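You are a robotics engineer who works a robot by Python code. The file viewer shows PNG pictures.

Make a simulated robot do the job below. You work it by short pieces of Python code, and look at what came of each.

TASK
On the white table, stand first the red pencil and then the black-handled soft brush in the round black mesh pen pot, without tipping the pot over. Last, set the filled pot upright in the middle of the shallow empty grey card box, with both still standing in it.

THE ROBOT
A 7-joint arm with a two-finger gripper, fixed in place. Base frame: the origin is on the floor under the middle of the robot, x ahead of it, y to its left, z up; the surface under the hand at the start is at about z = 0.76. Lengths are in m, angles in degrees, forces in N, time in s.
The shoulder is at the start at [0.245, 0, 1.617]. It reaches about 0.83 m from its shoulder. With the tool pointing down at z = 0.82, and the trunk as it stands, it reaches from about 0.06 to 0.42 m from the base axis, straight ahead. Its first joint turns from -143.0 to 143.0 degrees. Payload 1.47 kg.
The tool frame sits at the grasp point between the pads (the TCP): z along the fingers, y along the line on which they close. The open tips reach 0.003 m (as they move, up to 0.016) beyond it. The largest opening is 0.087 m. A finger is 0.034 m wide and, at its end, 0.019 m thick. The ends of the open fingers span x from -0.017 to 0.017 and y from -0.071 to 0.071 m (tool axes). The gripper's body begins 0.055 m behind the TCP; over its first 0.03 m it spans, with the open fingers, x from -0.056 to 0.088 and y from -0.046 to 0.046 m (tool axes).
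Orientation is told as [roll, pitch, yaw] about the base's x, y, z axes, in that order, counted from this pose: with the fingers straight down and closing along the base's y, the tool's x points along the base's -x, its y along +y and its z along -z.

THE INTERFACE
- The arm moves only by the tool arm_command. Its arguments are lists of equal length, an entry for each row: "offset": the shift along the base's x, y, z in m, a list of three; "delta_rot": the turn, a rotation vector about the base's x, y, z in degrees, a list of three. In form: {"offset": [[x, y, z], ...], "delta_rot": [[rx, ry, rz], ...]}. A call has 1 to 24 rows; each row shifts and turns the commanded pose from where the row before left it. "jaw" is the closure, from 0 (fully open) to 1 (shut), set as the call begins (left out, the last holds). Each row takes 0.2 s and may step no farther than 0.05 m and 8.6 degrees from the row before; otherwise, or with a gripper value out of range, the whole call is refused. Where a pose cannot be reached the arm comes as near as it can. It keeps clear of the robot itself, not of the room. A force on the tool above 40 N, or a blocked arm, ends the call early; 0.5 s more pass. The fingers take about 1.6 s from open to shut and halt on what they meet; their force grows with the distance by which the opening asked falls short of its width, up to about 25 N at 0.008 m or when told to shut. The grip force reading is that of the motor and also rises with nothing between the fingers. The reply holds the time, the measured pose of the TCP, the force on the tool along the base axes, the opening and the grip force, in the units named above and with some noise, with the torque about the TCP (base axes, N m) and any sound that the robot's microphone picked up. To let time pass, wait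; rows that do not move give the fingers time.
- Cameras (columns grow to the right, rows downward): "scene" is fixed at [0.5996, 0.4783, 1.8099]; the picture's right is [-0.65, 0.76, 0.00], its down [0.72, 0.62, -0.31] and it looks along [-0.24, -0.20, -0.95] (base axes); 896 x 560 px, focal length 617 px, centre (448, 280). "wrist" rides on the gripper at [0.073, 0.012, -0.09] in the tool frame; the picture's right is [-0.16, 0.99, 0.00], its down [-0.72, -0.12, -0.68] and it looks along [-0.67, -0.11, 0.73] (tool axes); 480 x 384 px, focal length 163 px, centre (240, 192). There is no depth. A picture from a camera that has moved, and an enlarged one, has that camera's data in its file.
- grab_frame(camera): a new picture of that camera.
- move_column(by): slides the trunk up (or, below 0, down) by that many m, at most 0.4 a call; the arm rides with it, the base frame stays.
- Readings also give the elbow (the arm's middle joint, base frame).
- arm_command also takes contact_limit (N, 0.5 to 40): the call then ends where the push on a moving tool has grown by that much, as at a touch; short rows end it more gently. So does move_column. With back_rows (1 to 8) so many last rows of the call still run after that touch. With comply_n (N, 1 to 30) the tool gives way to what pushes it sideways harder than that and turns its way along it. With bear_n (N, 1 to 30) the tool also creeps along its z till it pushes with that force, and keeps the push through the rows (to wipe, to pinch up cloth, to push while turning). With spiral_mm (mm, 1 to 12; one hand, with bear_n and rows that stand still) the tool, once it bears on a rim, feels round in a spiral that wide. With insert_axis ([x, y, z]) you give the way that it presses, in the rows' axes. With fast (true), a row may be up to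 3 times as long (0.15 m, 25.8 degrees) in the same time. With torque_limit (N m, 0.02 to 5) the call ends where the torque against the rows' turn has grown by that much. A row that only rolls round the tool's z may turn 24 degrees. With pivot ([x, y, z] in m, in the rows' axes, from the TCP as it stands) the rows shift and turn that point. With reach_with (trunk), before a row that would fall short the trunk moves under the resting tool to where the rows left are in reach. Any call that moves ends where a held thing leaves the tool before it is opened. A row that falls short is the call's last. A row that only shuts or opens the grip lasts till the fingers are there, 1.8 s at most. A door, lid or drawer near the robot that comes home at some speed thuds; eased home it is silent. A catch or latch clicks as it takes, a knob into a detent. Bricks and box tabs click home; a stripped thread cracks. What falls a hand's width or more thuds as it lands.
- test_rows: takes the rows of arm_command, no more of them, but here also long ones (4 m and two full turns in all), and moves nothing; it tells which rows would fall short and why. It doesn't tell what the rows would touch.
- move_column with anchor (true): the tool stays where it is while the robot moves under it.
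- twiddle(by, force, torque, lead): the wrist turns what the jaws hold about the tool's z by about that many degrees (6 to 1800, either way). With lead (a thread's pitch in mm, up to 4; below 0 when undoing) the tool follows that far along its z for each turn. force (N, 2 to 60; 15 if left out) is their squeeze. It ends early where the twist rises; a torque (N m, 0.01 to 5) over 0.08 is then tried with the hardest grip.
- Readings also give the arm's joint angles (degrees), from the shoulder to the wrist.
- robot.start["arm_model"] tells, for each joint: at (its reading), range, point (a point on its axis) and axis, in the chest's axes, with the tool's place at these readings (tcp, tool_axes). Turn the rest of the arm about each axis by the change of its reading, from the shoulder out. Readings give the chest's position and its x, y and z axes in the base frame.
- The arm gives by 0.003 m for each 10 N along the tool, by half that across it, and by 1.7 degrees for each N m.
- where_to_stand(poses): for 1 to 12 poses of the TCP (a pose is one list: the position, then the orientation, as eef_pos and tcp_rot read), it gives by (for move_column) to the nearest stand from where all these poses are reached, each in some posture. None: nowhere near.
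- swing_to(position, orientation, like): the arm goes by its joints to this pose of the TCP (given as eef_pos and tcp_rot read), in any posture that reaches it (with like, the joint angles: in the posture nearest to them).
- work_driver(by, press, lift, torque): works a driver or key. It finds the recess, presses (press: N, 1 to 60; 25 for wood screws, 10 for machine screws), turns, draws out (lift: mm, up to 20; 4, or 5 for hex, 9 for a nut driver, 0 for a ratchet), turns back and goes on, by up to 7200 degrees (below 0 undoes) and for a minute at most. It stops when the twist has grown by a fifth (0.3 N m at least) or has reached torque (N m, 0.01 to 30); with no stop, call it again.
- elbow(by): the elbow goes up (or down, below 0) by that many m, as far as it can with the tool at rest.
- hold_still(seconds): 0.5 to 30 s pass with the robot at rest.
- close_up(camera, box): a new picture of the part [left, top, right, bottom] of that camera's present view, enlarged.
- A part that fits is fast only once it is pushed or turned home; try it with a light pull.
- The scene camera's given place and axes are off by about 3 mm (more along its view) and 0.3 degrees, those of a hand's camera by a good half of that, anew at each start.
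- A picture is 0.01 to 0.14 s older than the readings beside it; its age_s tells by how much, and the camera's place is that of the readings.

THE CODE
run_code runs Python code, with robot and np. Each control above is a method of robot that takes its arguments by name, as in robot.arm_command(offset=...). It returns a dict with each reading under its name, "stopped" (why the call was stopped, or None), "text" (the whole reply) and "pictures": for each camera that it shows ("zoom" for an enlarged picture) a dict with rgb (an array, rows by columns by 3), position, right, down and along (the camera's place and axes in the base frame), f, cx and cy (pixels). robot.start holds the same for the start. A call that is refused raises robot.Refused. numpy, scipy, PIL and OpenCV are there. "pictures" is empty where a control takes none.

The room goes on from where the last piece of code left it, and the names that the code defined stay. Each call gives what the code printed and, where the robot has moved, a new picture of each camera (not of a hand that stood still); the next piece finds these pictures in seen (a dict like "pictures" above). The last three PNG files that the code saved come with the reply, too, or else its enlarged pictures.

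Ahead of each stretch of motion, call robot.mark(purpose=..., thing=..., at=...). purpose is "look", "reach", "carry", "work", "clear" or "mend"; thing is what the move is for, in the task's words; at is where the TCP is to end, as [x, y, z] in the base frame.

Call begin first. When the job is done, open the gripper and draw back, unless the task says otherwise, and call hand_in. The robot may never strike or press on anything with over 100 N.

Request:
begin()

```text
The code runs in /workdir/runs/start0.
time_s: 0.0
eef_pos: [0.4647, 0.0893, 1.1587]
tcp_rot: [0.0, 0.0, -0.1]
ft_force: [-1.1, -0.4, 0.0]
moment: [0.03, -0.02, -0.02]
finger_gap: 0.0868
grip_force: 0.1
joint angles: [-31.0, 4.0, -32.1, 36.6, -85.7, -39.3, -27.1]
elbow: [0.3216, 0.1622, 1.3422]
trunk travel left (down, up): [-0.907, 0.333]
chest position: [0.0004, 0.0007, 1.5303]
chest axes: [[1.0, 0.0, 0.0], [0.0, 1.0, 0.0], [0.0, 0.0, 1.0]]
at 0 s; pictures: scene, wrist
```

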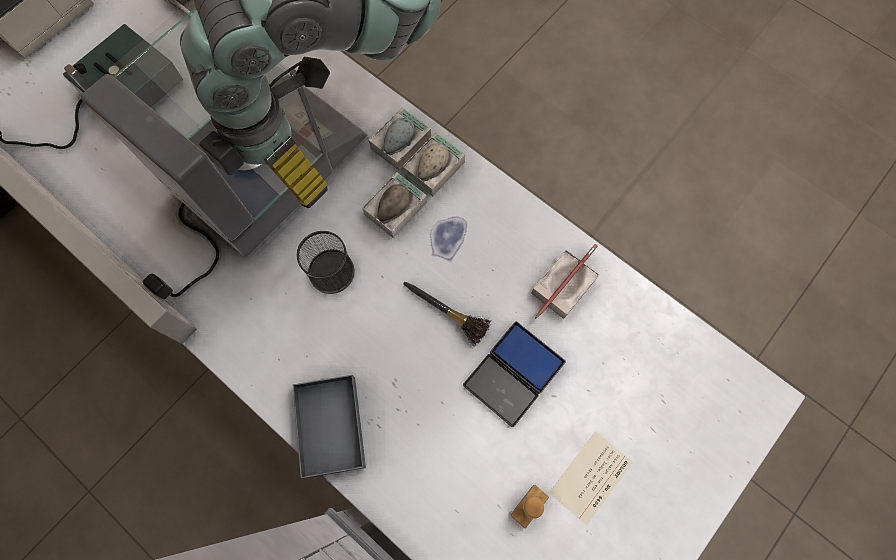

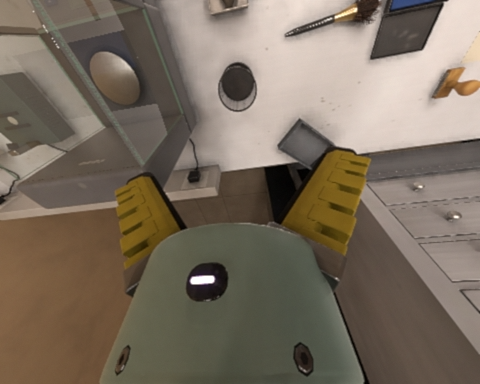

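```python
import numpy as np, json
from PIL import Image
s=robot.start
print(s.keys())
for k,v in s.items():
    if k not in('pictures',): print(k, v)
for c,p in s['pictures'].items():
    print(c,{k:v for k,v in p.items() if k!='rgb'})
z1=robot.close_up(camera='scene',box=[500,220,640,340])
z2=robot.close_up(camera='scene',box=[380,250,520,370])
z3=robot.close_up(camera='scene',box=[270,210,390,310])
```

```text
dict_keys(['stopped', 'text', 'time_s', 'eef_pos', 'tcp_rot', 'ft_force', 'moment', 'finger_gap', 'grip_force', 'joint angles', 'elbow', 'trunk travel left (down, up)', 'chest position', 'chest axes', 'pictures', 'arm_model'])
stopped None
text time_s: 0.0
eef_pos: [0.4647, 0.0893, 1.1587]
tcp_rot: [0.0, 0.0, -0.1]
ft_force: [-1.1, -0.4, 0.0]
moment: [0.03, -0.02, -0.02]
finger_gap: 0.0868
grip_force: 0.1
joint angles: [-31.0, 4.0, -32.1, 36.6, -85.7, -39.3, -27.1]
elbow: [0.3216, 0.1622, 1.3422]
trunk travel left (down, up): [-0.907, 0.333]
chest position: [0.0004, 0.0007, 1.5303]
chest axes: [[1.0, 0.0, 0.0], [0.0, 1.0, 0.0], [0.0, 0.0, 1.0]]
time_s 0.0
eef_pos [0.4647, 0.0893, 1.1587]
tcp_rot [0.0, 0.0, -0.1]
ft_force [-1.1, -0.4, 0.0]
moment [0.03, -0.02, -0.02]
finger_gap 0.0868
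grip_force 0.1
joint angles [-31.0, 4.0, -32.1, 36.6, -85.7, -39.3, -27.1]
elbow [0.3216, 0.1622, 1.3422]
trunk travel left (down, up) [-0.907, 0.333]
chest position [0.0004, 0.0007, 1.5303]
chest axes [[1.0, 0.0, 0.0], [0.0, 1.0, 0.0], [0.0, 0.0, 1.0]]
arm_model {'at': [-30.98, 3.97, -32.06, 36.59, -85.74, -39.34, -27.05], 'range': [[-141.0, 141.0], [-24.0, 37.0], [-36.0, 36.0], [-17.0, 37.0], [-164.0, 164.0], [-39.0, 39.0], [-172.0, 172.0]], 'point': [[0.245, 0.0, 0.085], [0.2533, 0.005, -0.0934], [0.2559, 0.0356, -0.1783], [0.3223, 0.162, -0.1893], [0.3593, 0.1431, -0.1672], [0.4647, 0.0893, -0.1901], [0.4647, 0.0894, -0.2501]], 'axis': [[0.0, 0.0, -1.0], [1.5443, -2.572, 0.0], [-1.6778, -1.0074, -0.4126], [1.5355, -1.1149, -3.5213], [0.7861, -0.4015, 0.4699], [-1.3636, -2.6722, -0.0018], [0.0003, 0.0005, -1.0]], 'slides': [False, False, False, False, False, False, False], 'tcp': [0.4648, 0.0894, -0.3725], 'tool_axes': [[-1.0, -0.0003, -0.0003], [-0.0003, 1.0, 0.0005], [0.0003, 0.0005, -1.0]]}
scene {'position': array([0.5996, 0.4783, 1.8099]), 'right': array([-0.6496,  0.7602,  0.    ]), 'down': array([ 0.7223,  0.6172, -0.3121]), 'along': array([-0.2373, -0.2028, -0.95  ]), 'f': 616.6, 'cx': 448.0, 'cy': 280.0, 'age_s': 0.05}
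wrist {'position': array([0.3924, 0.1013, 1.2486]), 'right': array([0.1576, 0.9875, 0.0012]), 'down': array([ 0.7241, -0.1165,  0.6798]), 'along': array([ 0.6714, -0.1063, -0.7335]), 'f': 163.4, 'cx': 240.0, 'cy': 192.0, 'age_s': 0.039}
at 0 s; pictures: 002_zoom.png, 003_zoom.png, 004_zoom.png
```

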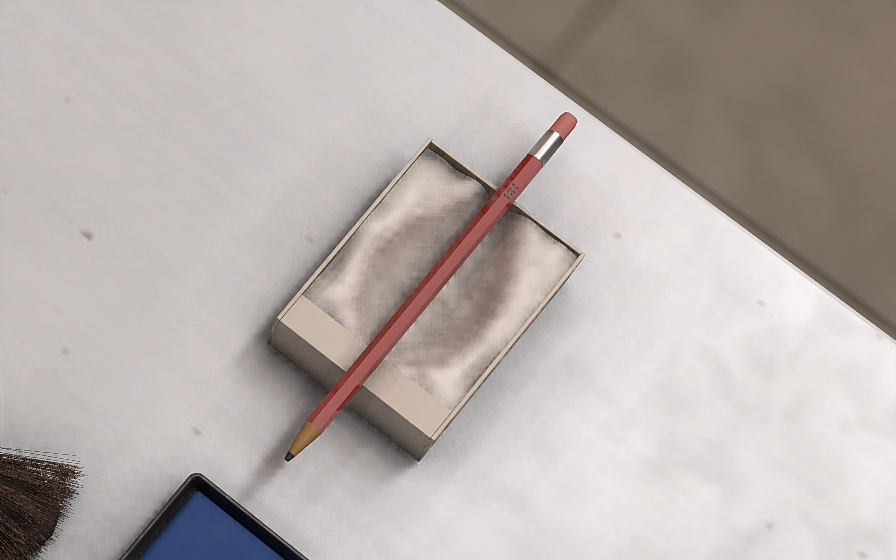

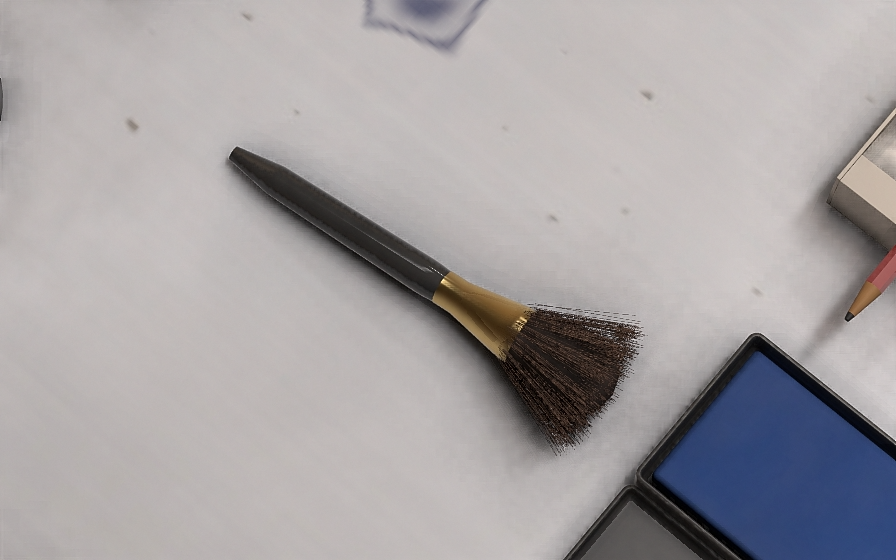

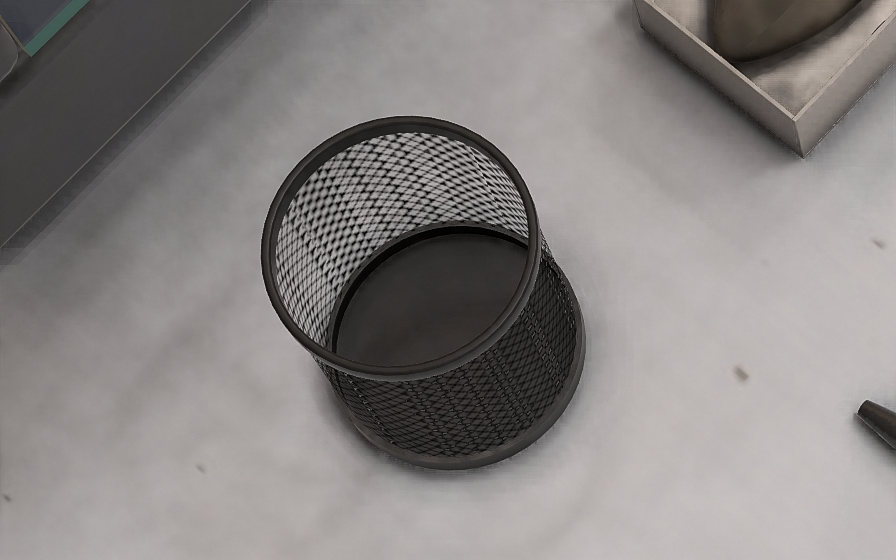

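```python
def ray(p,u,v):
    d=p['along']+p['right']*(u-p['cx'])/p['f']+p['down']*(v-p['cy'])/p['f']
    return np.array(p['position']),d/np.linalg.norm(d)
def onz(p,u,v,z):
    o,d=ray(p,u,v); return o+d*(z-o[2])/d[2]
def proj(p,X):
    d=np.array(X)-p['position']; a=d@p['along']
    return np.array([p['cx']+p['f']*(d@p['right'])/a,p['cy']+p['f']*(d@p['down'])/a])
def tri(*obs):
    A=np.zeros((3,3));b=np.zeros(3)
    R=[ray(*o) for o in obs]
    for o,d in R:
        M=np.eye(3)-np.outer(d,d);A+=M;b+=M@o
    X=np.linalg.solve(A,b)
    return X,[np.linalg.norm(np.cross(X-o,d)) for o,d in R]
np.set_printoptions(precision=4,suppress=True)
Zp=z1['pictures']['zoom'];Zb=z2['pictures']['zoom'];Zc=z3['pictures']['zoom']
for Z in(Zp,Zb,Zc): print({k:v for k,v in Z.items() if k!='rgb'})
S0=s['pictures']['scene'];W0=s['pictures']['wrist']
Zg=robot.close_up(camera='scene',box=[260,360,400,490])['pictures']['zoom']
Zw1=robot.close_up(camera='wrist',box=[190,0,330,120])['pictures']['zoom']
Zw2=robot.close_up(camera='wrist',box=[260,0,480,190])['pictures']['zoom']
```

```text
{'position': array([0.5996, 0.4783, 1.8099]), 'right': array([-0.6496,  0.7602,  0.    ]), 'down': array([ 0.7223,  0.6172, -0.3121]), 'along': array([-0.2373, -0.2028, -0.95  ]), 'f': 2877.4, 'cx': -121.3, 'cy': 280.0, 'age_s': 0.05}
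{'position': array([0.5996, 0.4783, 1.8099]), 'right': array([-0.6496,  0.7602,  0.    ]), 'down': array([ 0.7223,  0.6172, -0.3121]), 'along': array([-0.2373, -0.2028, -0.95  ]), 'f': 2877.4, 'cx': 438.7, 'cy': 140.0, 'age_s': 0.05}
{'position': array([0.5996, 0.4783, 1.8099]), 'right': array([-0.6496,  0.7602,  0.    ]), 'down': array([ 0.7223,  0.6172, -0.3121]), 'along': array([-0.2373, -0.2028, -0.95  ]), 'f': 3452.9, 'cx': 1108.8, 'cy': 392.0, 'age_s': 0.05}
at 0 s; pictures: 005_zoom.png, 006_zoom.png, 007_zoom.png
```

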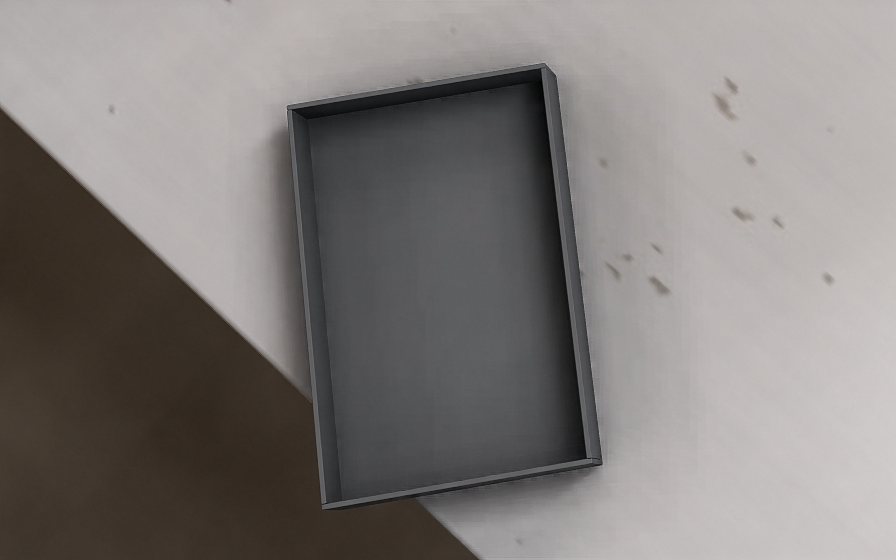

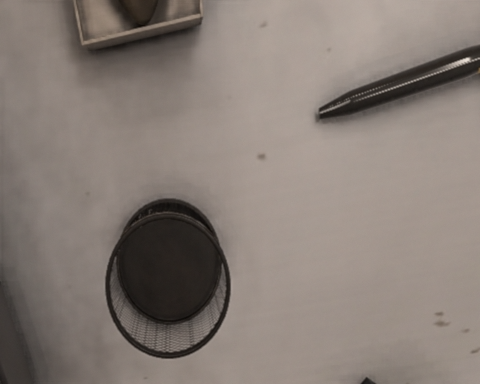

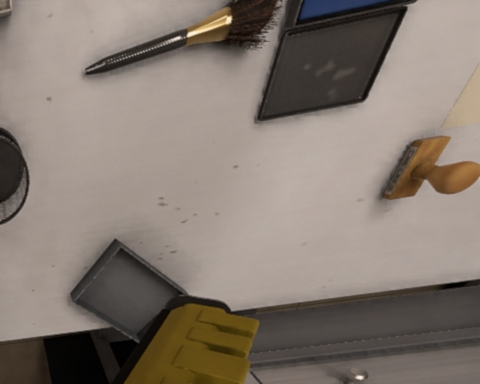

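```python
print('spot',tri((Zc,741,374),(Zw1,261.5,156.5)))
print('spot',tri((Zb,131,125),(Zw1,261.5,156.5)))
print('brush tip',tri((Zb,233,153),(Zw1,319,113)))
print('spot2',tri((Zg,723,104),(Zw1,440,324)))
print('spot3',tri((Zg,828,278),(Zw2,236,166.5)))
print('box corner',tri((Zg,545,63),(Zw2,115,239)))
print('box corner2',tri((Zg,288,107),(Zw2,70,295)))
print('ferrule',tri((Zb,441,286),(Zw2,187,37)))
print('eggbox corner',tri((Zc,796,120),(Zw1,84,44)))
for z in (0.76,):
    print('brush',onz(Zb,233,153,z+.005),onz(Zb,441,286,z+.008),onz(Zb,518,331,z+.01),onz(Zb,612,398,z+.01))
    print('pencil',onz(Zp,288,459,z+.03),onz(Zp,570,116,z+.03))
    print('box',[onz(Zg,u,v,z+.03) for u,v in[(288,107),(545,63),(599,462),(322,508)]])
```

```text
spot (array([0.4127, 0.1602, 0.7635]), [np.float64(0.0030832229481256835), np.float64(0.003083222948125698)])
spot (array([0.4129, 0.16  , 0.7638]), [np.float64(0.002868202110901742), np.float64(0.002868202110901679)])
brush tip (array([0.3967, 0.1983, 0.7671]), [np.float64(0.0029474981027559958), np.float64(0.0029474981027560127)])
spot2 (array([0.5419, 0.3035, 0.7622]), [np.float64(0.003791721711981635), np.float64(0.0037917217119815974)])
spot3 (array([0.541 , 0.388 , 0.7419]), [np.float64(0.022165749463761677), np.float64(0.022165749463761868)])
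box corner (array([0.5744, 0.2423, 0.773 ]), [np.float64(0.002194271298682895), np.float64(0.002194271298682786)])
box corner2 (array([0.6505, 0.1792, 0.7737]), [np.float64(0.00048328758769921535), np.float64(0.0004832875876992735)])
ferrule (array([0.3873, 0.2945, 0.7765]), [np.float64(0.0031034366418387343), np.float64(0.003103436641838612)])
eggbox corner (array([0.3086, 0.0451, 0.5919]), [np.float64(0.022092274054368487), np.float64(0.022092274054368515)])
brush [0.3936 0.1989 0.765 ] [0.3826 0.294  0.768 ] [0.3776 0.3274 0.77  ] [0.3745 0.3702 0.77  ]
pencil [0.3    0.4191 0.79  ] [0.1242 0.4178 0.79  ]
box [array([0.6494, 0.1843, 0.79  ]), array([0.5732, 0.2475, 0.79  ]), array([0.6674, 0.3635, 0.79  ]), array([0.745 , 0.2974, 0.79  ])]
at 0 s; pictures: none, as the robot has not moved
```

```python
from scipy.optimize import least_squares
import cv2
def save(img,name): Image.fromarray(np.ascontiguousarray(img).astype(np.uint8)).save(name)
rim=[(262,255),(272,205),(300,163),(350,127),(410,116),(470,129),(515,166),(538,215),(540,250),(525,303),(480,353),(420,377),(380,380),(330,365),(285,325),(268,290)]
base=[(586,335),(578,383),(545,435),(500,462),(455,470),(400,461),(360,437),(580,303)]
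zt=0.762
def res(q):
    x,y,h,R,Rb=q
    r=[np.linalg.norm(onz(Zc,u,v,zt+h)[:2]-[x,y])-R for u,v in rim]
    r+=[np.linalg.norm(onz(Zc,u,v,zt+.002)[:2]-[x,y])-Rb for u,v in base]
    return r
f=least_squares(res,[.47,.1,.1,.04,.04]);print(f.x,np.round(f.fun,4))
rimw=[(106,283),(168,358),(230,285),(168,211),(125,236),(212,236),(120,330),(214,333)]
def resw(q):
    x,y,R=q
    return [np.linalg.norm(onz(Zw1,u,v,zt+f.x[2])[:2]-[x,y])-R for u,v in rimw]
g=least_squares(resw,[.47,.1,.04]);print(g.x,np.round(g.fun,4))
Za=robot.close_up(camera='scene',box=[60,0,400,280])['pictures']['zoom']
Ze=robot.close_up(camera='wrist',box=[0,0,260,230])['pictures']['zoom']
print(onz(S0,806,397,zt),onz(S0,697,559,zt),onz(S0,190,345,zt),onz(S0,380,78,zt),onz(S0,330,487,zt))
print('scale base',onz(S0,243,255,zt),onz(S0,366,136,zt))
```

```text
[0.4624 0.0865 0.0936 0.0413 0.0415] [-0.0003 -0.      0.0001  0.0006  0.0002  0.0002 -0.0003 -0.0003 -0.0003
  0.0001  0.0004  0.0002  0.0005  0.     -0.0005 -0.0006 -0.0002 -0.0003
  0.0004  0.0002 -0.0003 -0.0001  0.0004 -0.    ]
[0.4678 0.0846 0.0403] [ 0.0001  0.0006 -0.0001  0.0012 -0.001  -0.0003 -0.     -0.0005]
[0.1039 0.8476 0.762 ] [0.4337 0.8465 0.762 ] [ 0.7176 -0.0077  0.762 ] [ 0.1023 -0.1259  0.762 ] [0.7283 0.3381 0.762 ]
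scale base [ 0.543  -0.0589  0.762 ] [ 0.2178 -0.057   0.762 ]
at 0 s; pictures: 008_zoom.png, 009_zoom.png
```

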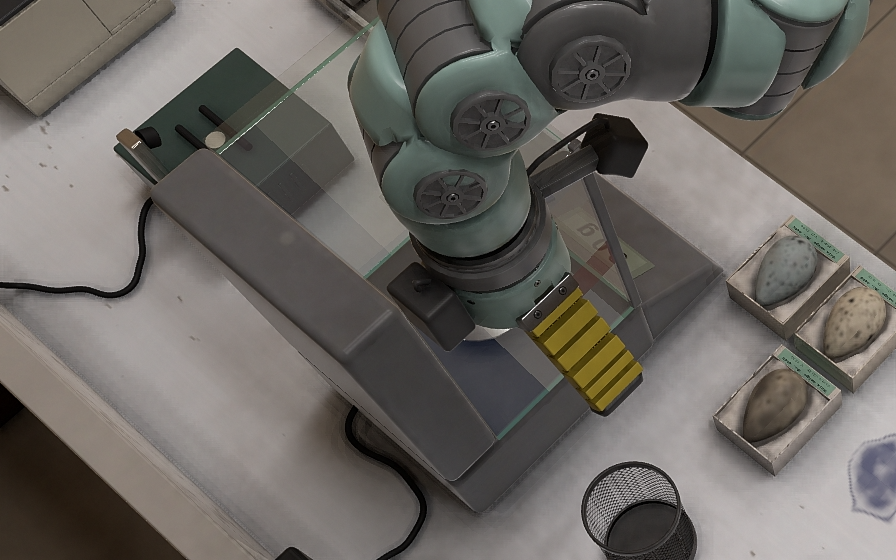

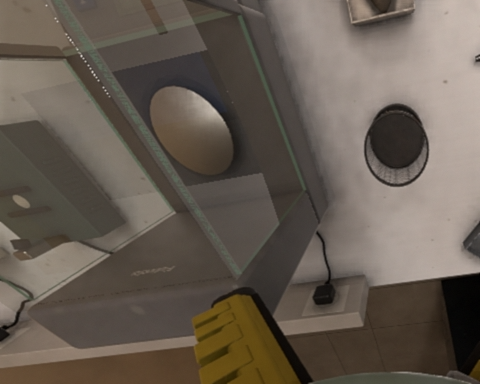

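```python
Zf=robot.close_up(camera='wrist',box=[100,130,390,330])['pictures']['zoom']
Zh=robot.close_up(camera='scene',box=[190,40,350,220])['pictures']['zoom']
Zk=robot.close_up(camera='scene',box=[140,420,460,560])['pictures']['zoom']
print('wrist cam in scene',proj(S0,W0['position']),'tcp',proj(S0,s['eef_pos']), 'zoom',proj(Zh,W0['position']),proj(Zh,s['eef_pos']))
```

```text
wrist cam in scene [305.7509  86.1242] tcp [272.1274 166.5   ] zoom [559.2497 143.5343] [454.6438 393.5908]
at 0 s; pictures: 010_zoom.png, 011_zoom.png, 012_zoom.png
```

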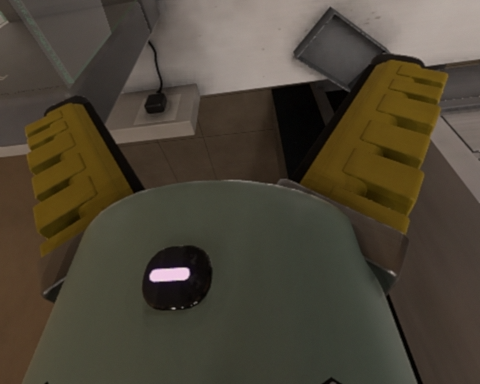

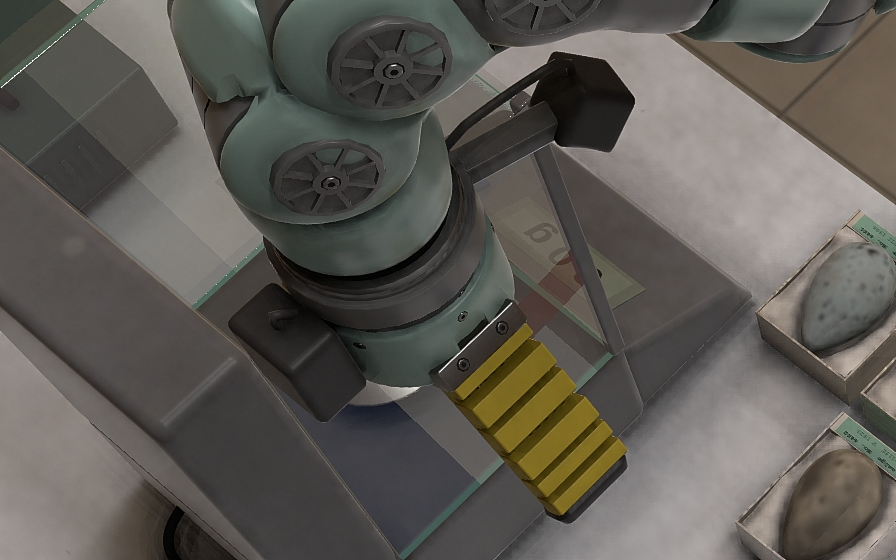

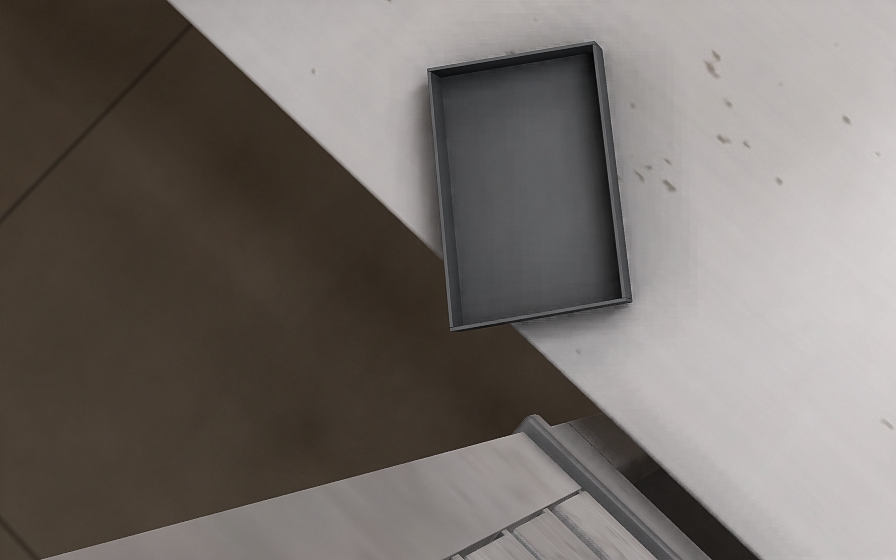

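```python
from scipy.spatial.transform import Rotation as Rot
R0=np.array([[-1,0,0],[0,1,0],[0,0,-1.]])
def Rof(rpy): return Rot.from_euler('xyz',rpy,degrees=True).as_matrix()@R0
def rpyof(R): return Rot.from_matrix(R@R0.T).as_euler('xyz',degrees=True)
Rs=Rof(s['tcp_rot']);ps=np.array(s['eef_pos'])
def tool_x(p,u,v,x):
    o,d=ray(p,u,v);o=Rs.T@(o-ps);d=Rs.T@d
    return o+d*(x-o[0])/d[0]
for u,v in [(84,98),(144,188),(76,98),(45,107),(25,123),(375,58),(288,180),(420,58),(448,73),(408,232)]:
    print((u,v),tool_x(Zf,u,v,0.017))
for z in (0,0.05,0.1): print('cab',onz(Zk,520,432,z),onz(Zk,535,415,z))
print('cab wrist',onz(W0,300,165,0.0),onz(W0,290,205,0.05))
print('pencil box')
for z in (0.78,0.785,0.79):
    print(z,[onz(Zp,u,v,z)[:2] for u,v in[(431,138),(584,254),(432,440),(278,319)]], onz(Zp,288,459,z+.004),onz(Zp,570,116,z+.004))
print('bottom',onz(Zp,419,461,.762),onz(Zp,268,343,.762))
for name,poses in {
 'pencil0':[[0.2,0.418,0.80,0,0,0]],
 'pencil-30':[[0.2,0.418,0.80,0,-30,0]],
 'place45':[[0.45,0.086,0.88,0,45,0]],
 'place60':[[0.45,0.086,0.88,0,60,0]],
 'brush':[[0.385,0.30,0.785,0,-25,-85]],
 'pot':[[0.505,0.086,0.85,0,0,-90]],
 'potbox':[[0.70,0.273,0.85,0,0,-90]],
 'all':[[0.2,0.418,0.80,0,-20,0],[0.45,0.086,0.88,0,50,0],[0.385,0.30,0.785,0,-25,-85],[0.505,0.086,0.85,0,0,-90],[0.70,0.273,0.85,0,0,-90]],
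}.items():
    r=robot.where_to_stand(poses=poses);print(name,r['text'])
```

```text
(84, 98) [ 0.017  -0.0576 -0.0006]
(144, 188) [ 0.017  -0.0201 -0.0483]
(76, 98) [ 0.017  -0.0614  0.0002]
(45, 107) [ 0.017  -0.0734 -0.0033]
(25, 123) [ 0.017  -0.0766 -0.0125]
(375, 58) [ 0.017   0.0559 -0.0004]
(288, 180) [ 0.017   0.0171 -0.0501]
(420, 58) [ 0.017   0.0694 -0.0044]
(448, 73) [ 0.017   0.0726 -0.0151]
(408, 232) [ 0.017   0.038  -0.0649]
cab [0.8808 0.2767 0.    ] [0.8599 0.277  0.    ]
cab [0.873  0.2822 0.05  ] [0.8527 0.2825 0.05  ]
cab [0.8652 0.2878 0.1   ] [0.8455 0.2881 0.1   ]
cab wrist [1.2928 0.5083 0.    ] [1.7643 0.4307 0.05  ]
pencil box
0.78 [array([0.1614, 0.3821]), array([0.1613, 0.4543]), array([0.2567, 0.4546]), array([0.2568, 0.3823])] [0.2982 0.4188 0.784 ] [0.1214 0.4174 0.784 ]
0.785 [array([0.1635, 0.3825]), array([0.1635, 0.4545]), array([0.2584, 0.4547]), array([0.2584, 0.3828])] [0.2997 0.419  0.789 ] [0.1237 0.4177 0.789 ]
0.79 [array([0.1657, 0.383 ]), array([0.1656, 0.4546]), array([0.2601, 0.4548]), array([0.2601, 0.3832])] [0.3012 0.4193 0.794 ] [0.1261 0.418  0.794 ]
bottom [0.2604 0.4554 0.762 ] [0.2608 0.3836 0.762 ]
pencil0 by: -0.4
pencil-30 by: -0.4
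place45 by: -0.2
place60 by: -0.3
brush by: -0.4
pot by: -0.2
potbox by: None
all by: None
at 0 s; pictures: scene, wrist
```

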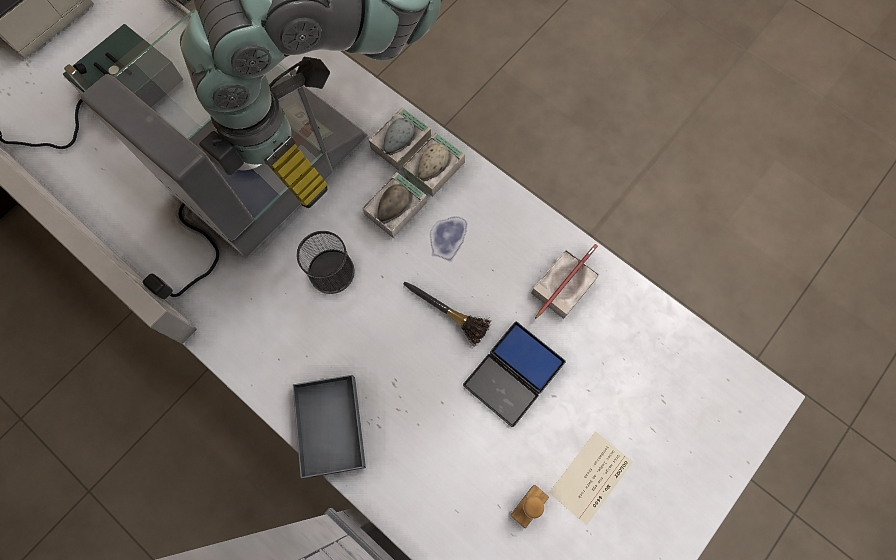

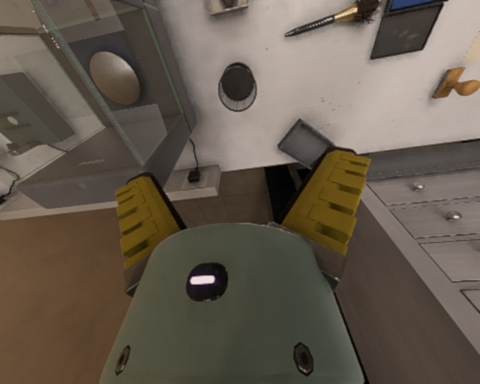

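```python
am=s['arm_model'];q0=np.array(am['at']);rng=np.array(am['range']);PT=np.array(am['point']);AX=np.array(am['axis'])
T0=np.array(am['tcp']);TA=np.array(am['tool_axes']).T
def fk(q,cz=1.5303):
    R=np.eye(3);t=np.zeros(3);pts=[]
    for i in range(7):
        pts.append(R@PT[i]+t)
        Ri=Rot.from_rotvec(AX[i]*np.radians(q[i]-q0[i])).as_matrix()
        t=R@(PT[i]-Ri@PT[i])+t;R=R@Ri
    c=np.array([0.0004,0.0007,cz])
    return R@T0+t+c,R@TA,np.array(pts)+c
print(np.linalg.norm(AX,axis=1))
print(fk(np.zeros(7)))
def ik(p,R,qi,cz,w=1e-4):
    def r(q):
        P,Rr,_=fk(q,cz)
        return np.r_[P-p,0.2*Rot.from_matrix(Rr@R.T).as_rotvec(),w*np.radians(q-qi)*np.linalg.norm(AX,axis=1)]
    f=least_squares(r,np.clip(qi,rng[:,0]+1e-3,rng[:,1]-1e-3),bounds=(rng[:,0],rng[:,1]))
    return f.x,np.linalg.norm(f.fun[:6])
for name,pose in {
 'near':[0.625,0.25,0.85,0,0,-57],
 'near2':[0.625,0.25,0.85,0,0,123],
 'mid':[0.66,0.273,0.85,0,0,0],
 'side':[0.637,0.307,0.85,0,0,33],
 'side2':[0.681,0.239,0.85,0,0,33],
 'far':[0.70,0.273,0.85,0,0,-90],
 'fartilt':[0.70,0.273,0.85,0,-15,-90],
 'fartilt2':[0.70,0.273,0.85,15,0,-90],
 }.items():
    r=robot.where_to_stand(poses=[pose]);print(name,r['text'])
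    for cz in (1.23,1.13,1.03,0.93):
        q,e=ik(np.array(pose[:3]),Rof(pose[3:]),q0,cz);print('   ',cz,np.round(q),round(e,4))
```

```text
[1. 3. 2. 4. 1. 3. 1.]
(array([0.2963, 0.0256, 0.9445]), array([[-1.    , -0.0001, -0.0004],
       [-0.0001,  1.    , -0.0001],
       [ 0.0004, -0.0001, -1.    ]]), array([[0.2454, 0.0007, 1.6153],
       [0.2551, 0.0007, 1.4369],
       [0.2552, 0.0256, 1.3501],
       [0.3723, 0.0257, 1.2677],
       [0.3722, 0.0256, 1.2206],
       [0.2964, 0.0256, 1.1269],
       [0.2963, 0.0257, 1.0669]]))
near by: -0.4
    1.23 [-22.  13.  -8.  15. -11. -30.  87.] 0.0674
    1.13 [-22.  18.  -8.  15. -10. -35.  88.] 0.0567
    1.03 [-21.  23.  -8.  15.  -7. -39.  89.] 0.0642
    0.93 [-19.  29.  -7.  12.  -1. -39.  90.] 0.0907
near2 by: -0.4
    1.23 [-22.  13.  -8.  15. -11. -30. -93.] 0.0673
    1.13 [-22.  18.  -8.  15. -10. -35. -92.] 0.0566
    1.03 [-21.  23.  -8.  15.  -7. -39. -91.] 0.0641
    0.93 [-19.  29.  -7.  12.  -1. -39. -90.] 0.0906
mid by: -0.5
    1.23 [-22.  13.  -8.  16. -11. -29.  30.] 0.099
    1.13 [-22.  18.  -8.  16.  -9. -33.  31.] 0.088
    1.03 [-21.  22.  -8.  16.  -7. -37.  32.] 0.0944
    0.93 [-20.  27.  -8.  15.  -3. -39.  33.] 0.1168
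side by: -0.5
    1.23 [-27.  13.  -8.  16. -11. -29.   2.] 0.0999
    1.13 [-27.  18.  -8.  16.  -9. -33.   3.] 0.0889
    1.03 [-26.  22.  -8.  16.  -7. -37.   3.] 0.0952
    0.93 [-25.  27.  -8.  15.  -4. -39.   4.] 0.1175
side2 by: -0.5
    1.23 [-18.  13.  -8.  16. -11. -29.  -8.] 0.0994
    1.13 [-18.  18.  -8.  16.  -9. -33.  -7.] 0.0884
    1.03 [-17.  22.  -8.  16.  -7. -37.  -6.] 0.0947
    0.93 [-16.  27.  -8.  15.  -3. -39.  -5.] 0.1171
far by: None
    1.23 [-20.  14.  -8.  16. -10. -27. 117.] 0.1252
    1.13 [-20.  18.  -8.  16.  -9. -32. 118.] 0.1139
    1.03 [-19.  22.  -8.  16.  -7. -35. 119.] 0.1192
    0.93 [-18.  26.  -8.  16.  -4. -38. 120.] 0.1398
fartilt by: None
    1.23 [-25.  14.  -8.  15. -22. -29. 120.] 0.1438
    1.13 [-25.  18.  -9.  15. -22. -33. 119.] 0.1331
    1.03 [-24.  22.  -9.  15. -22. -36. 117.] 0.1384
    0.93 [-23.  26. -10.  15. -21. -38. 115.] 0.1584
fartilt2 by: -0.5
    1.23 [-23.  13.  -8.  15. -18. -24. 120.] 0.1008
    1.13 [-23.  17.  -8.  15. -17. -29. 120.] 0.0865
    1.03 [-23.  22.  -9.  15. -16. -32. 119.] 0.0903
    0.93 [-22.  26.  -9.  15. -14. -35. 118.] 0.1101
at 0 s; pictures: scene, wrist
```

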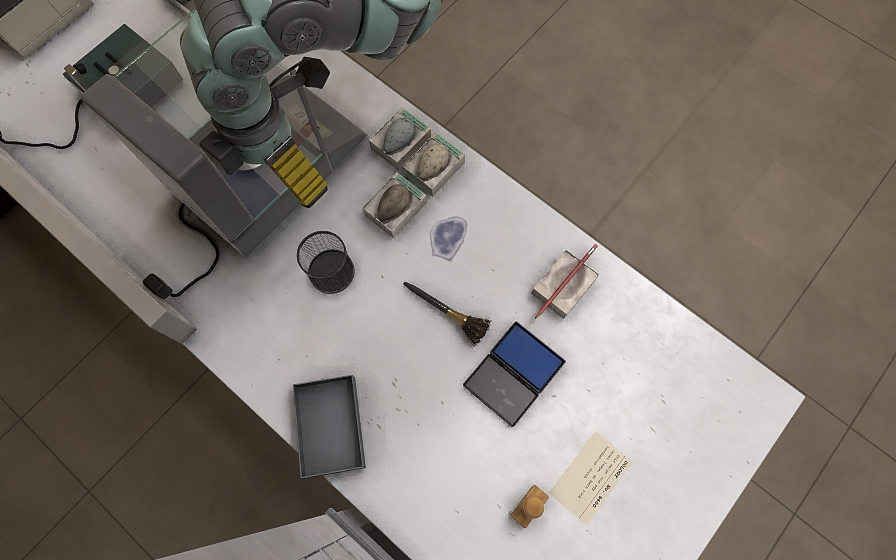

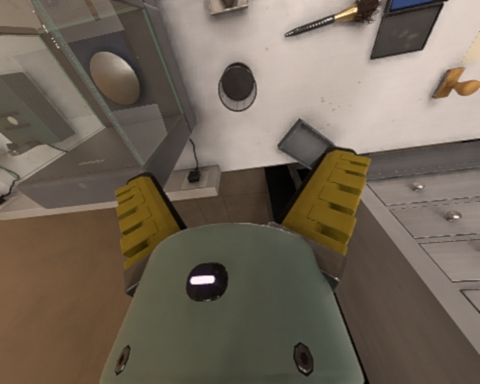

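```python
def onplane(p,u,v,ax,val):
    o,d=ray(p,u,v); return o+d*(val-o[ax])/d[ax]
for y in (-0.06,-0.07,-0.08):
    print(y,[onplane(Za,u,v,1,y) for u,v in[(590,175),(645,315),(365,275),(350,355),(497,440)]])
print('tri glass back top',tri((Za,365,275),(Ze,238,280)))
print('tri glass back bottom',tri((Za,497,440),(Ze,305,192)))
print('tri base corner',tri((Za,478,513),(Ze,326,212)))
r=robot.test_rows(offset=[[-0.265,0.329,-0.0]],delta_rot=[[0,0,0]]);print(r['text']);print(r.keys())
r=robot.test_rows(offset=[[-0.265,0.329,-0.36]],delta_rot=[[0,0,0]]);print(r['text'])
```

```text
-0.06 [array([ 0.3122, -0.06  ,  1.0141]), array([ 0.3094, -0.06  ,  0.7988]), array([ 0.4937, -0.06  ,  1.0997]), array([ 0.5351, -0.06  ,  1.048 ]), array([ 0.4882, -0.06  ,  0.8226])]
-0.07 [array([ 0.3068, -0.07  ,  0.9994]), array([ 0.304, -0.07 ,  0.78 ]), array([ 0.4918, -0.07  ,  1.0865]), array([ 0.5339, -0.07  ,  1.0339]), array([ 0.4862, -0.07  ,  0.8043])]
-0.08 [array([ 0.3015, -0.08  ,  0.9846]), array([ 0.2986, -0.08  ,  0.7612]), array([ 0.4898, -0.08  ,  1.0733]), array([ 0.5327, -0.08  ,  1.0197]), array([ 0.4841, -0.08  ,  0.786 ])]
tri glass back top (array([ 0.4928, -0.0573,  1.0777]), [np.float64(0.015464091405315274), np.float64(0.015464091405315432)])
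tri glass back bottom (array([ 0.493 , -0.0437,  0.8575]), [np.float64(0.0025871920746763956), np.float64(0.002587192074676283)])
tri base corner (array([ 0.5458, -0.0456,  0.7882]), [np.float64(0.004671378706321256), np.float64(0.004671378706321371)])
would fall short: row 1 (row 1: joint 3, 4 at its end (1 is at the shoulder); short by 0.399 m and 0.0 degrees; another posture of the arm reaches the last pose; with reach_with the robot looks for a place from which the rows are in reach)
dict_keys(['stopped', 'text', 'would fall short', 'pictures'])
would fall short: row 1 (row 1: the arm is stretched; short by 0.158 m and 0.0 degrees; the last pose is in reach with the trunk moved by -0.25 m; with reach_with the robot looks for a place from which the rows are in reach)
at 0 s; pictures: scene, wrist
```

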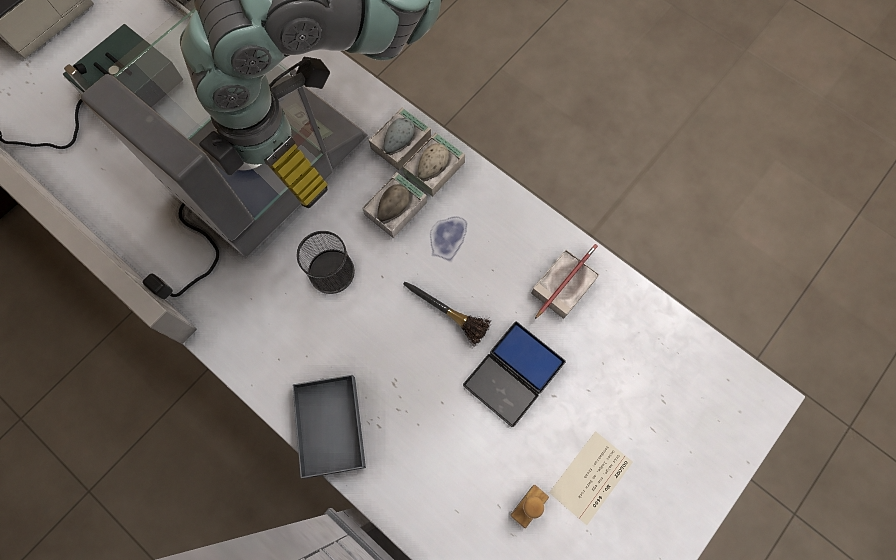

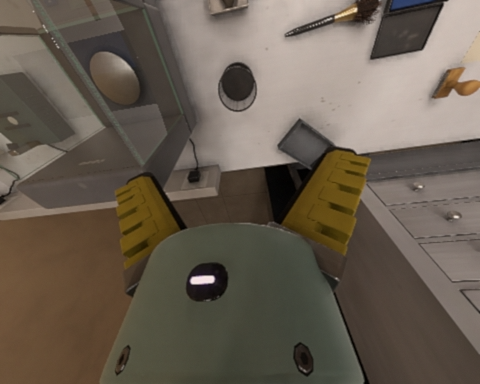

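```python
NH=[1,3,2,4,1,3,1]
# axes at zero configuration
def zero_axes():
    R=np.eye(3);out=[]
    for i in range(7):
        a=R.T@AX[i]/np.linalg.norm(AX[i]);out.append(a)
        R=R@Rot.from_rotvec(a*np.radians(q0[i])*NH[i]).as_matrix()
    return np.array(out),R.T@TA
A0,TA0=zero_axes();print(A0,TA0)
A0=np.round(A0);TA0=np.round(TA0)
def rotm(a,ang):
    K=np.array([[0,-a[2],a[1]],[a[2],0,-a[0]],[-a[1],a[0],0]]);return np.eye(3)+np.sin(ang)*K+(1-np.cos(ang))*K@K
def fk2(q,L,cz=0):
    # L: gap before each joint (7), spacing for j2,j3,j4,j6 (4), tcp(1)
    sp={1:L[7],2:L[8],3:L[9],5:L[10]}
    p=np.array([0.245,0,0.085+cz]);R=np.eye(3);last=[];allp=[]
    for i in range(7):
        p=p+R@np.array([0,0,-L[i]])
        M=rotm(A0[i],np.radians(q[i]))
        for k in range(NH[i]):
            if k: p=p+R@np.array([0,0,-sp[i]])
            allp.append(p);R=R@M
        last.append(p)
    p=p+R@np.array([0,0,-L[11]]);allp.append(p)
    return p,R@TA0,np.array(last),np.array(allp)
Li=np.array([0,.085,.05,.05,.05,.05,.06,.047,.047,.047,.047,.1224])
f=least_squares(lambda L:np.r_[(fk2(q0,L)[2]-PT).ravel(),fk2(q0,L)[0]-T0,1e-3*(L-Li)],Li)
LL=f.x;print(LL,np.abs(f.fun).max());print(fk2(np.zeros(7),LL)[0]); print(fk2(q0,LL,1.5303)[3])
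```

```text
[[ 0.      0.     -1.    ]
 [ 0.     -1.      0.    ]
 [-1.     -0.      0.0001]
 [ 0.0001 -1.      0.0001]
 [-0.0003 -0.0001 -1.    ]
 [ 0.     -1.      0.    ]
 [-0.0004 -0.0001 -1.    ]] [[-1.     -0.0001 -0.0004]
 [-0.0001  1.     -0.0001]
 [ 0.0004 -0.0001 -1.    ]]
[0.     0.0852 0.047  0.047  0.0471 0.0482 0.06   0.0469 0.047  0.047
 0.047  0.1224] 5.359123757760209e-05
[ 0.245   0.     -0.7473]
[[0.245  0.     1.6153]
 [0.245  0.     1.5301]
 [0.2478 0.0017 1.4834]
 [0.2533 0.005  1.4369]
 [0.2616 0.01   1.391 ]
 [0.2559 0.0356 1.352 ]
 [0.2377 0.0741 1.3319]
 [0.2466 0.119  1.3216]
 [0.2791 0.1527 1.3251]
 [0.3223 0.162  1.341 ]
 [0.3593 0.1431 1.3631]
 [0.3972 0.1238 1.3857]
 [0.4382 0.1028 1.3765]
 [0.4647 0.0893 1.3402]
 [0.4647 0.0893 1.2802]
 [0.4648 0.0894 1.1578]]
at 0 s; pictures: none, as the robot has not moved
```

```python
LL=np.array([0,.0852,.047,.047,.047,.0482,.06,.047,.047,.047,.047,.1224])
NHa=np.array(NH,float)
def ik2(p,R,qi,cz,w=2e-3,wc=0):
    mid=rng.mean(1);half=(rng[:,1]-rng[:,0])/2
    def r(q):
        P,Rr,_,_=fk2(q,LL,cz)
        return np.r_[P-p,0.2*Rot.from_matrix(Rr@R.T).as_rotvec(),w*np.radians(q-qi),wc*((q-mid)/half)**3]
    f=least_squares(r,np.clip(qi,rng[:,0]+1e-2,rng[:,1]-1e-2),bounds=(rng[:,0],rng[:,1]),x_scale=10,max_nfev=60)
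    return f.x,np.linalg.norm(f.fun[:6])
def clr(q,cz):
    P=fk2(q,LL,cz)[3][:-1]
    lo=np.array([0.30,-0.30,0.76]);hi=np.array([0.545,-0.06,1.09])
    d=np.linalg.norm(np.maximum(0,np.maximum(lo-P,P-hi)),axis=1)
    return round(d.min(),3),round(P[:,2].min(),3)
def Rt(pitch,yaw): return Rof([0,pitch,yaw])
cands={
 'pencil -20':([0.19,0.418,0.80],Rt(-20,0)),
 'pencil -30':([0.19,0.418,0.80],Rt(-30,0)),
 'pencil +25':([0.24,0.418,0.80],Rt(25,0)),
 'A45':([0.46,0.086,0.88],Rt(45,0)),
 'A45hi':([0.46,0.086,0.99],Rt(50,0)),
 'A60':([0.46,0.086,0.88],Rt(60,0)),
 'A60-20':([0.46,0.086,0.88],Rt(60,-20)),
 'C45':([0.46,0.086,0.88],Rt(-45,0)),
 'C45-45':([0.46,0.086,0.88],Rt(-45,-45)),
 'brush':([0.382,0.305,0.785],Rt(-28,-83)),
 'pot':([0.503,0.072,0.85],Rt(0,70)),
 'pothi':([0.503,0.072,0.93],Rt(0,70)),
 'box':([0.645,0.2345,0.85],Rt(0,-20)),
 'boxhi':([0.645,0.2345,0.90],Rt(0,-20)),
}
seeds=[q0,np.array([-30,10,-10,15,-30,-25,0.]),np.array([-30,25,0,-5,0,-20,0.]),np.array([-60,20,0,5,0,-25,60.])]
for n,(p,R) in cands.items():
    print(n)
    for cz in (1.23,1.18,1.13,1.08):
        out=[ik2(np.array(p),R,sd,cz,w=1e-4,wc=2e-3) for sd in seeds]
        out.sort(key=lambda o:(round(o[1],3),np.max(np.abs((o[0]-rng.mean(1))/((rng[:,1]-rng[:,0])/2)))))
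        q,e=out[0];print('   ',cz,np.round(q),round(e,4),clr(q,cz))
```

```text
pencil -20
    1.23 [-71.  25. -24.  -4. -28. -26. 128.] 0.0 (np.float64(0.134), np.float64(0.915))
    1.18 [-64.  30. -30.  -6. -17. -26. 129.] 0.0001 (np.float64(0.105), np.float64(0.915))
    1.13 [-56.  32. -35.  -3. -11. -30. 127.] 0.0001 (np.float64(0.09), np.float64(0.915))
    1.08 [-57.  37. -36.  -4.   4. -31. 125.] 0.0031 (np.float64(0.081), np.float64(0.915))
pencil -30
    1.23 [-87.  24. -17.  -2. -36. -29. 128.] 0.0 (np.float64(0.136), np.float64(0.906))
    1.18 [-76.  28. -25.  -5. -28. -29. 132.] 0.0 (np.float64(0.107), np.float64(0.906))
    1.13 [-69.  32. -30.  -5. -18. -31. 131.] 0.0001 (np.float64(0.091), np.float64(0.906))
    1.08 [-62.  33. -34.  -2. -14. -35. 128.] 0.0001 (np.float64(0.081), np.float64(0.906))
pencil +25
    1.23 [-38.  25. -25.  -4.  15. -22.  80.] 0.0 (np.float64(0.116), np.float64(0.911))
    1.18 [-29.  28. -31.  -5.  21. -23.  84.] 0.0001 (np.float64(0.093), np.float64(0.911))
    1.13 [-24.  32. -36.  -5.  33. -24.  87.] 0.0003 (np.float64(0.077), np.float64(0.911))
    1.08 [-27.  19. -36.  10.  -5. -39.  93.] 0.0025 (np.float64(0.079), np.float64(0.911))
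A45
    1.23 [ 30.  37. -36. -14.  43. -29.  13.] 0.0021 (np.float64(0.092), np.float64(0.965))
    1.18 [ 34.  37. -36. -11.  41. -34.  19.] 0.0219 (np.float64(0.044), np.float64(0.952))
    1.13 [ 38.  37. -36.  -7.  42. -39.  26.] 0.0359 (np.float64(0.006), np.float64(0.944))
    1.08 [ 39.  37. -36.  -6.  45. -39.  28.] 0.0678 (np.float64(0.0), np.float64(0.904))
A45hi
    1.23 [ 38.  37. -36.  -8.  44. -39.  25.] 0.031 (np.float64(0.091), np.float64(1.041))
    1.18 [ -5.  37.  -5. -14.  16. -39.  11.] 0.0743 (np.float64(0.078), np.float64(0.995))
    1.13 [ -8.  37.  -3. -14.  15. -39.  11.] 0.115 (np.float64(0.069), np.float64(0.945))
    1.08 [ -8.  37.  -3. -14.  17. -39.  11.] 0.1606 (np.float64(0.069), np.float64(0.894))
A60
    1.23 [ 17.  30. -20. -10.  20. -36.  18.] 0.0 (np.float64(0.081), np.float64(0.941))
    1.18 [ 26.  34. -28. -11.  33. -37.  18.] 0.0001 (np.float64(0.045), np.float64(0.941))
    1.13 [ 28.  37. -30. -11.  41. -39.  19.] 0.0113 (np.float64(0.008), np.float64(0.929))
    1.08 [ -9.  37.  -2. -15.  13. -39.  10.] 0.0483 (np.float64(0.07), np.float64(0.888))
A60-20
    1.23 [ 38.  30. -27. -11.  33. -33.  27.] 0.0001 (np.float64(0.046), np.float64(0.941))
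    1.18 [ 42.  36. -35. -12.  49. -35.  24.] 0.0002 (np.float64(0.038), np.float64(0.941))
    1.13 [ 46.  37. -36. -10.  54. -38.  31.] 0.0137 (np.float64(0.006), np.float64(0.932))
    1.08 [ 48.  37. -36.  -9.  58. -39.  35.] 0.0468 (np.float64(0.0), np.float64(0.897))
C45
    1.23 [-81.  -8. -24.  37. -83. -24.  42.] 0.0451 (np.float64(0.065), np.float64(0.931))
    1.18 [-84.  -3. -21.  37. -94. -30.  34.] 0.0693 (np.float64(0.073), np.float64(0.912))
    1.13 [-82.   4. -11.  37. -99. -39.  11.] 0.0814 (np.float64(0.083), np.float64(0.871))
    1.08 [ -76.   12.  -13.   37. -115.  -39.  -16.] 0.0788 (np.float64(0.081), np.float64(0.874))
C45-45
    1.23 [ -66.   -0.  -26.   34. -103.  -32.   60.] 0.0 (np.float64(0.081), np.float64(0.967))
    1.18 [ -71.    3.  -26.   36. -113.  -33.   49.] 0.0 (np.float64(0.085), np.float64(0.946))
    1.13 [ -74.    7.  -24.   37. -123.  -34.   37.] 0.0001 (np.float64(0.084), np.float64(0.91))
    1.08 [ -74.   11.  -23.   37. -131.  -35.   25.] 0.0 (np.float64(0.081), np.float64(0.879))
brush
    1.23 [-105.   26.   20.   -6.   -8.  -27.  150.] 0.0 (np.float64(0.14), np.float64(0.893))
    1.18 [-114.   30.   28.   -8.  -18.  -27.  148.] 0.0001 (np.float64(0.115), np.float64(0.893))
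    1.13 [-123.   33.   34.   -7.  -27.  -30.  144.] 0.0002 (np.float64(0.091), np.float64(0.893))
    1.08 [-124.   37.   36.   -6.  -38.  -32.  144.] 0.0043 (np.float64(0.081), np.float64(0.891))
pot
    1.23 [-15.   4. -32.  33. -79. -39. -98.] 0.0 (np.float64(0.074), np.float64(0.972))
    1.18 [ -20.    8.  -36.   35.  -97.  -39. -105.] 0.0048 (np.float64(0.075), np.float64(0.971))
    1.13 [ -28.   12.  -36.   37. -112.  -39. -111.] 0.0187 (np.float64(0.079), np.float64(0.959))
    1.08 [ -32.   16.  -36.   37. -125.  -39. -115.] 0.0303 (np.float64(0.08), np.float64(0.927))
pothi
    1.23 [ -25.   10.  -36.   36. -106.  -39. -108.] 0.0138 (np.float64(0.082), np.float64(1.049))
    1.18 [ -30.   14.  -36.   37. -120.  -39. -113.] 0.0256 (np.float64(0.081), np.float64(1.019))
    1.13 [ -33.   18.  -36.   37. -132.  -39. -117.] 0.0375 (np.float64(0.08), np.float64(0.989))
    1.08 [ -35.   22.  -36.   37. -142.  -39. -122.] 0.0516 (np.float64(0.081), np.float64(0.964))
box
    1.23 [-65.  27.  23.  -1.   7. -27.  38.] 0.0 (np.float64(0.134), np.float64(0.972))
    1.18 [-72.  28.  28.   0.   4. -30.  37.] 0.0 (np.float64(0.106), np.float64(0.972))
    1.13 [ 14.  30. -29.   2.  -0. -33.  65.] 0.0001 (np.float64(0.034), np.float64(0.972))
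    1.08 [ 13.  32. -29.   4.   5. -36.  66.] 0.0 (np.float64(0.034), np.float64(0.972))
boxhi
    1.23 [-72.  28.  28.   0.   4. -30.  37.] 0.0 (np.float64(0.136), np.float64(1.022))
    1.18 [ 14.  30. -29.   2.  -0. -33.  65.] 0.0001 (np.float64(0.042), np.float64(1.022))
    1.13 [ 13.  32. -29.   4.   5. -36.  66.] 0.0 (np.float64(0.034), np.float64(1.022))
    1.08 [ 11.  34. -26.   4.  11. -38.  66.] 0.0 (np.float64(0.039), np.float64(1.022))
at 0 s; pictures: none, as the robot has not moved
```

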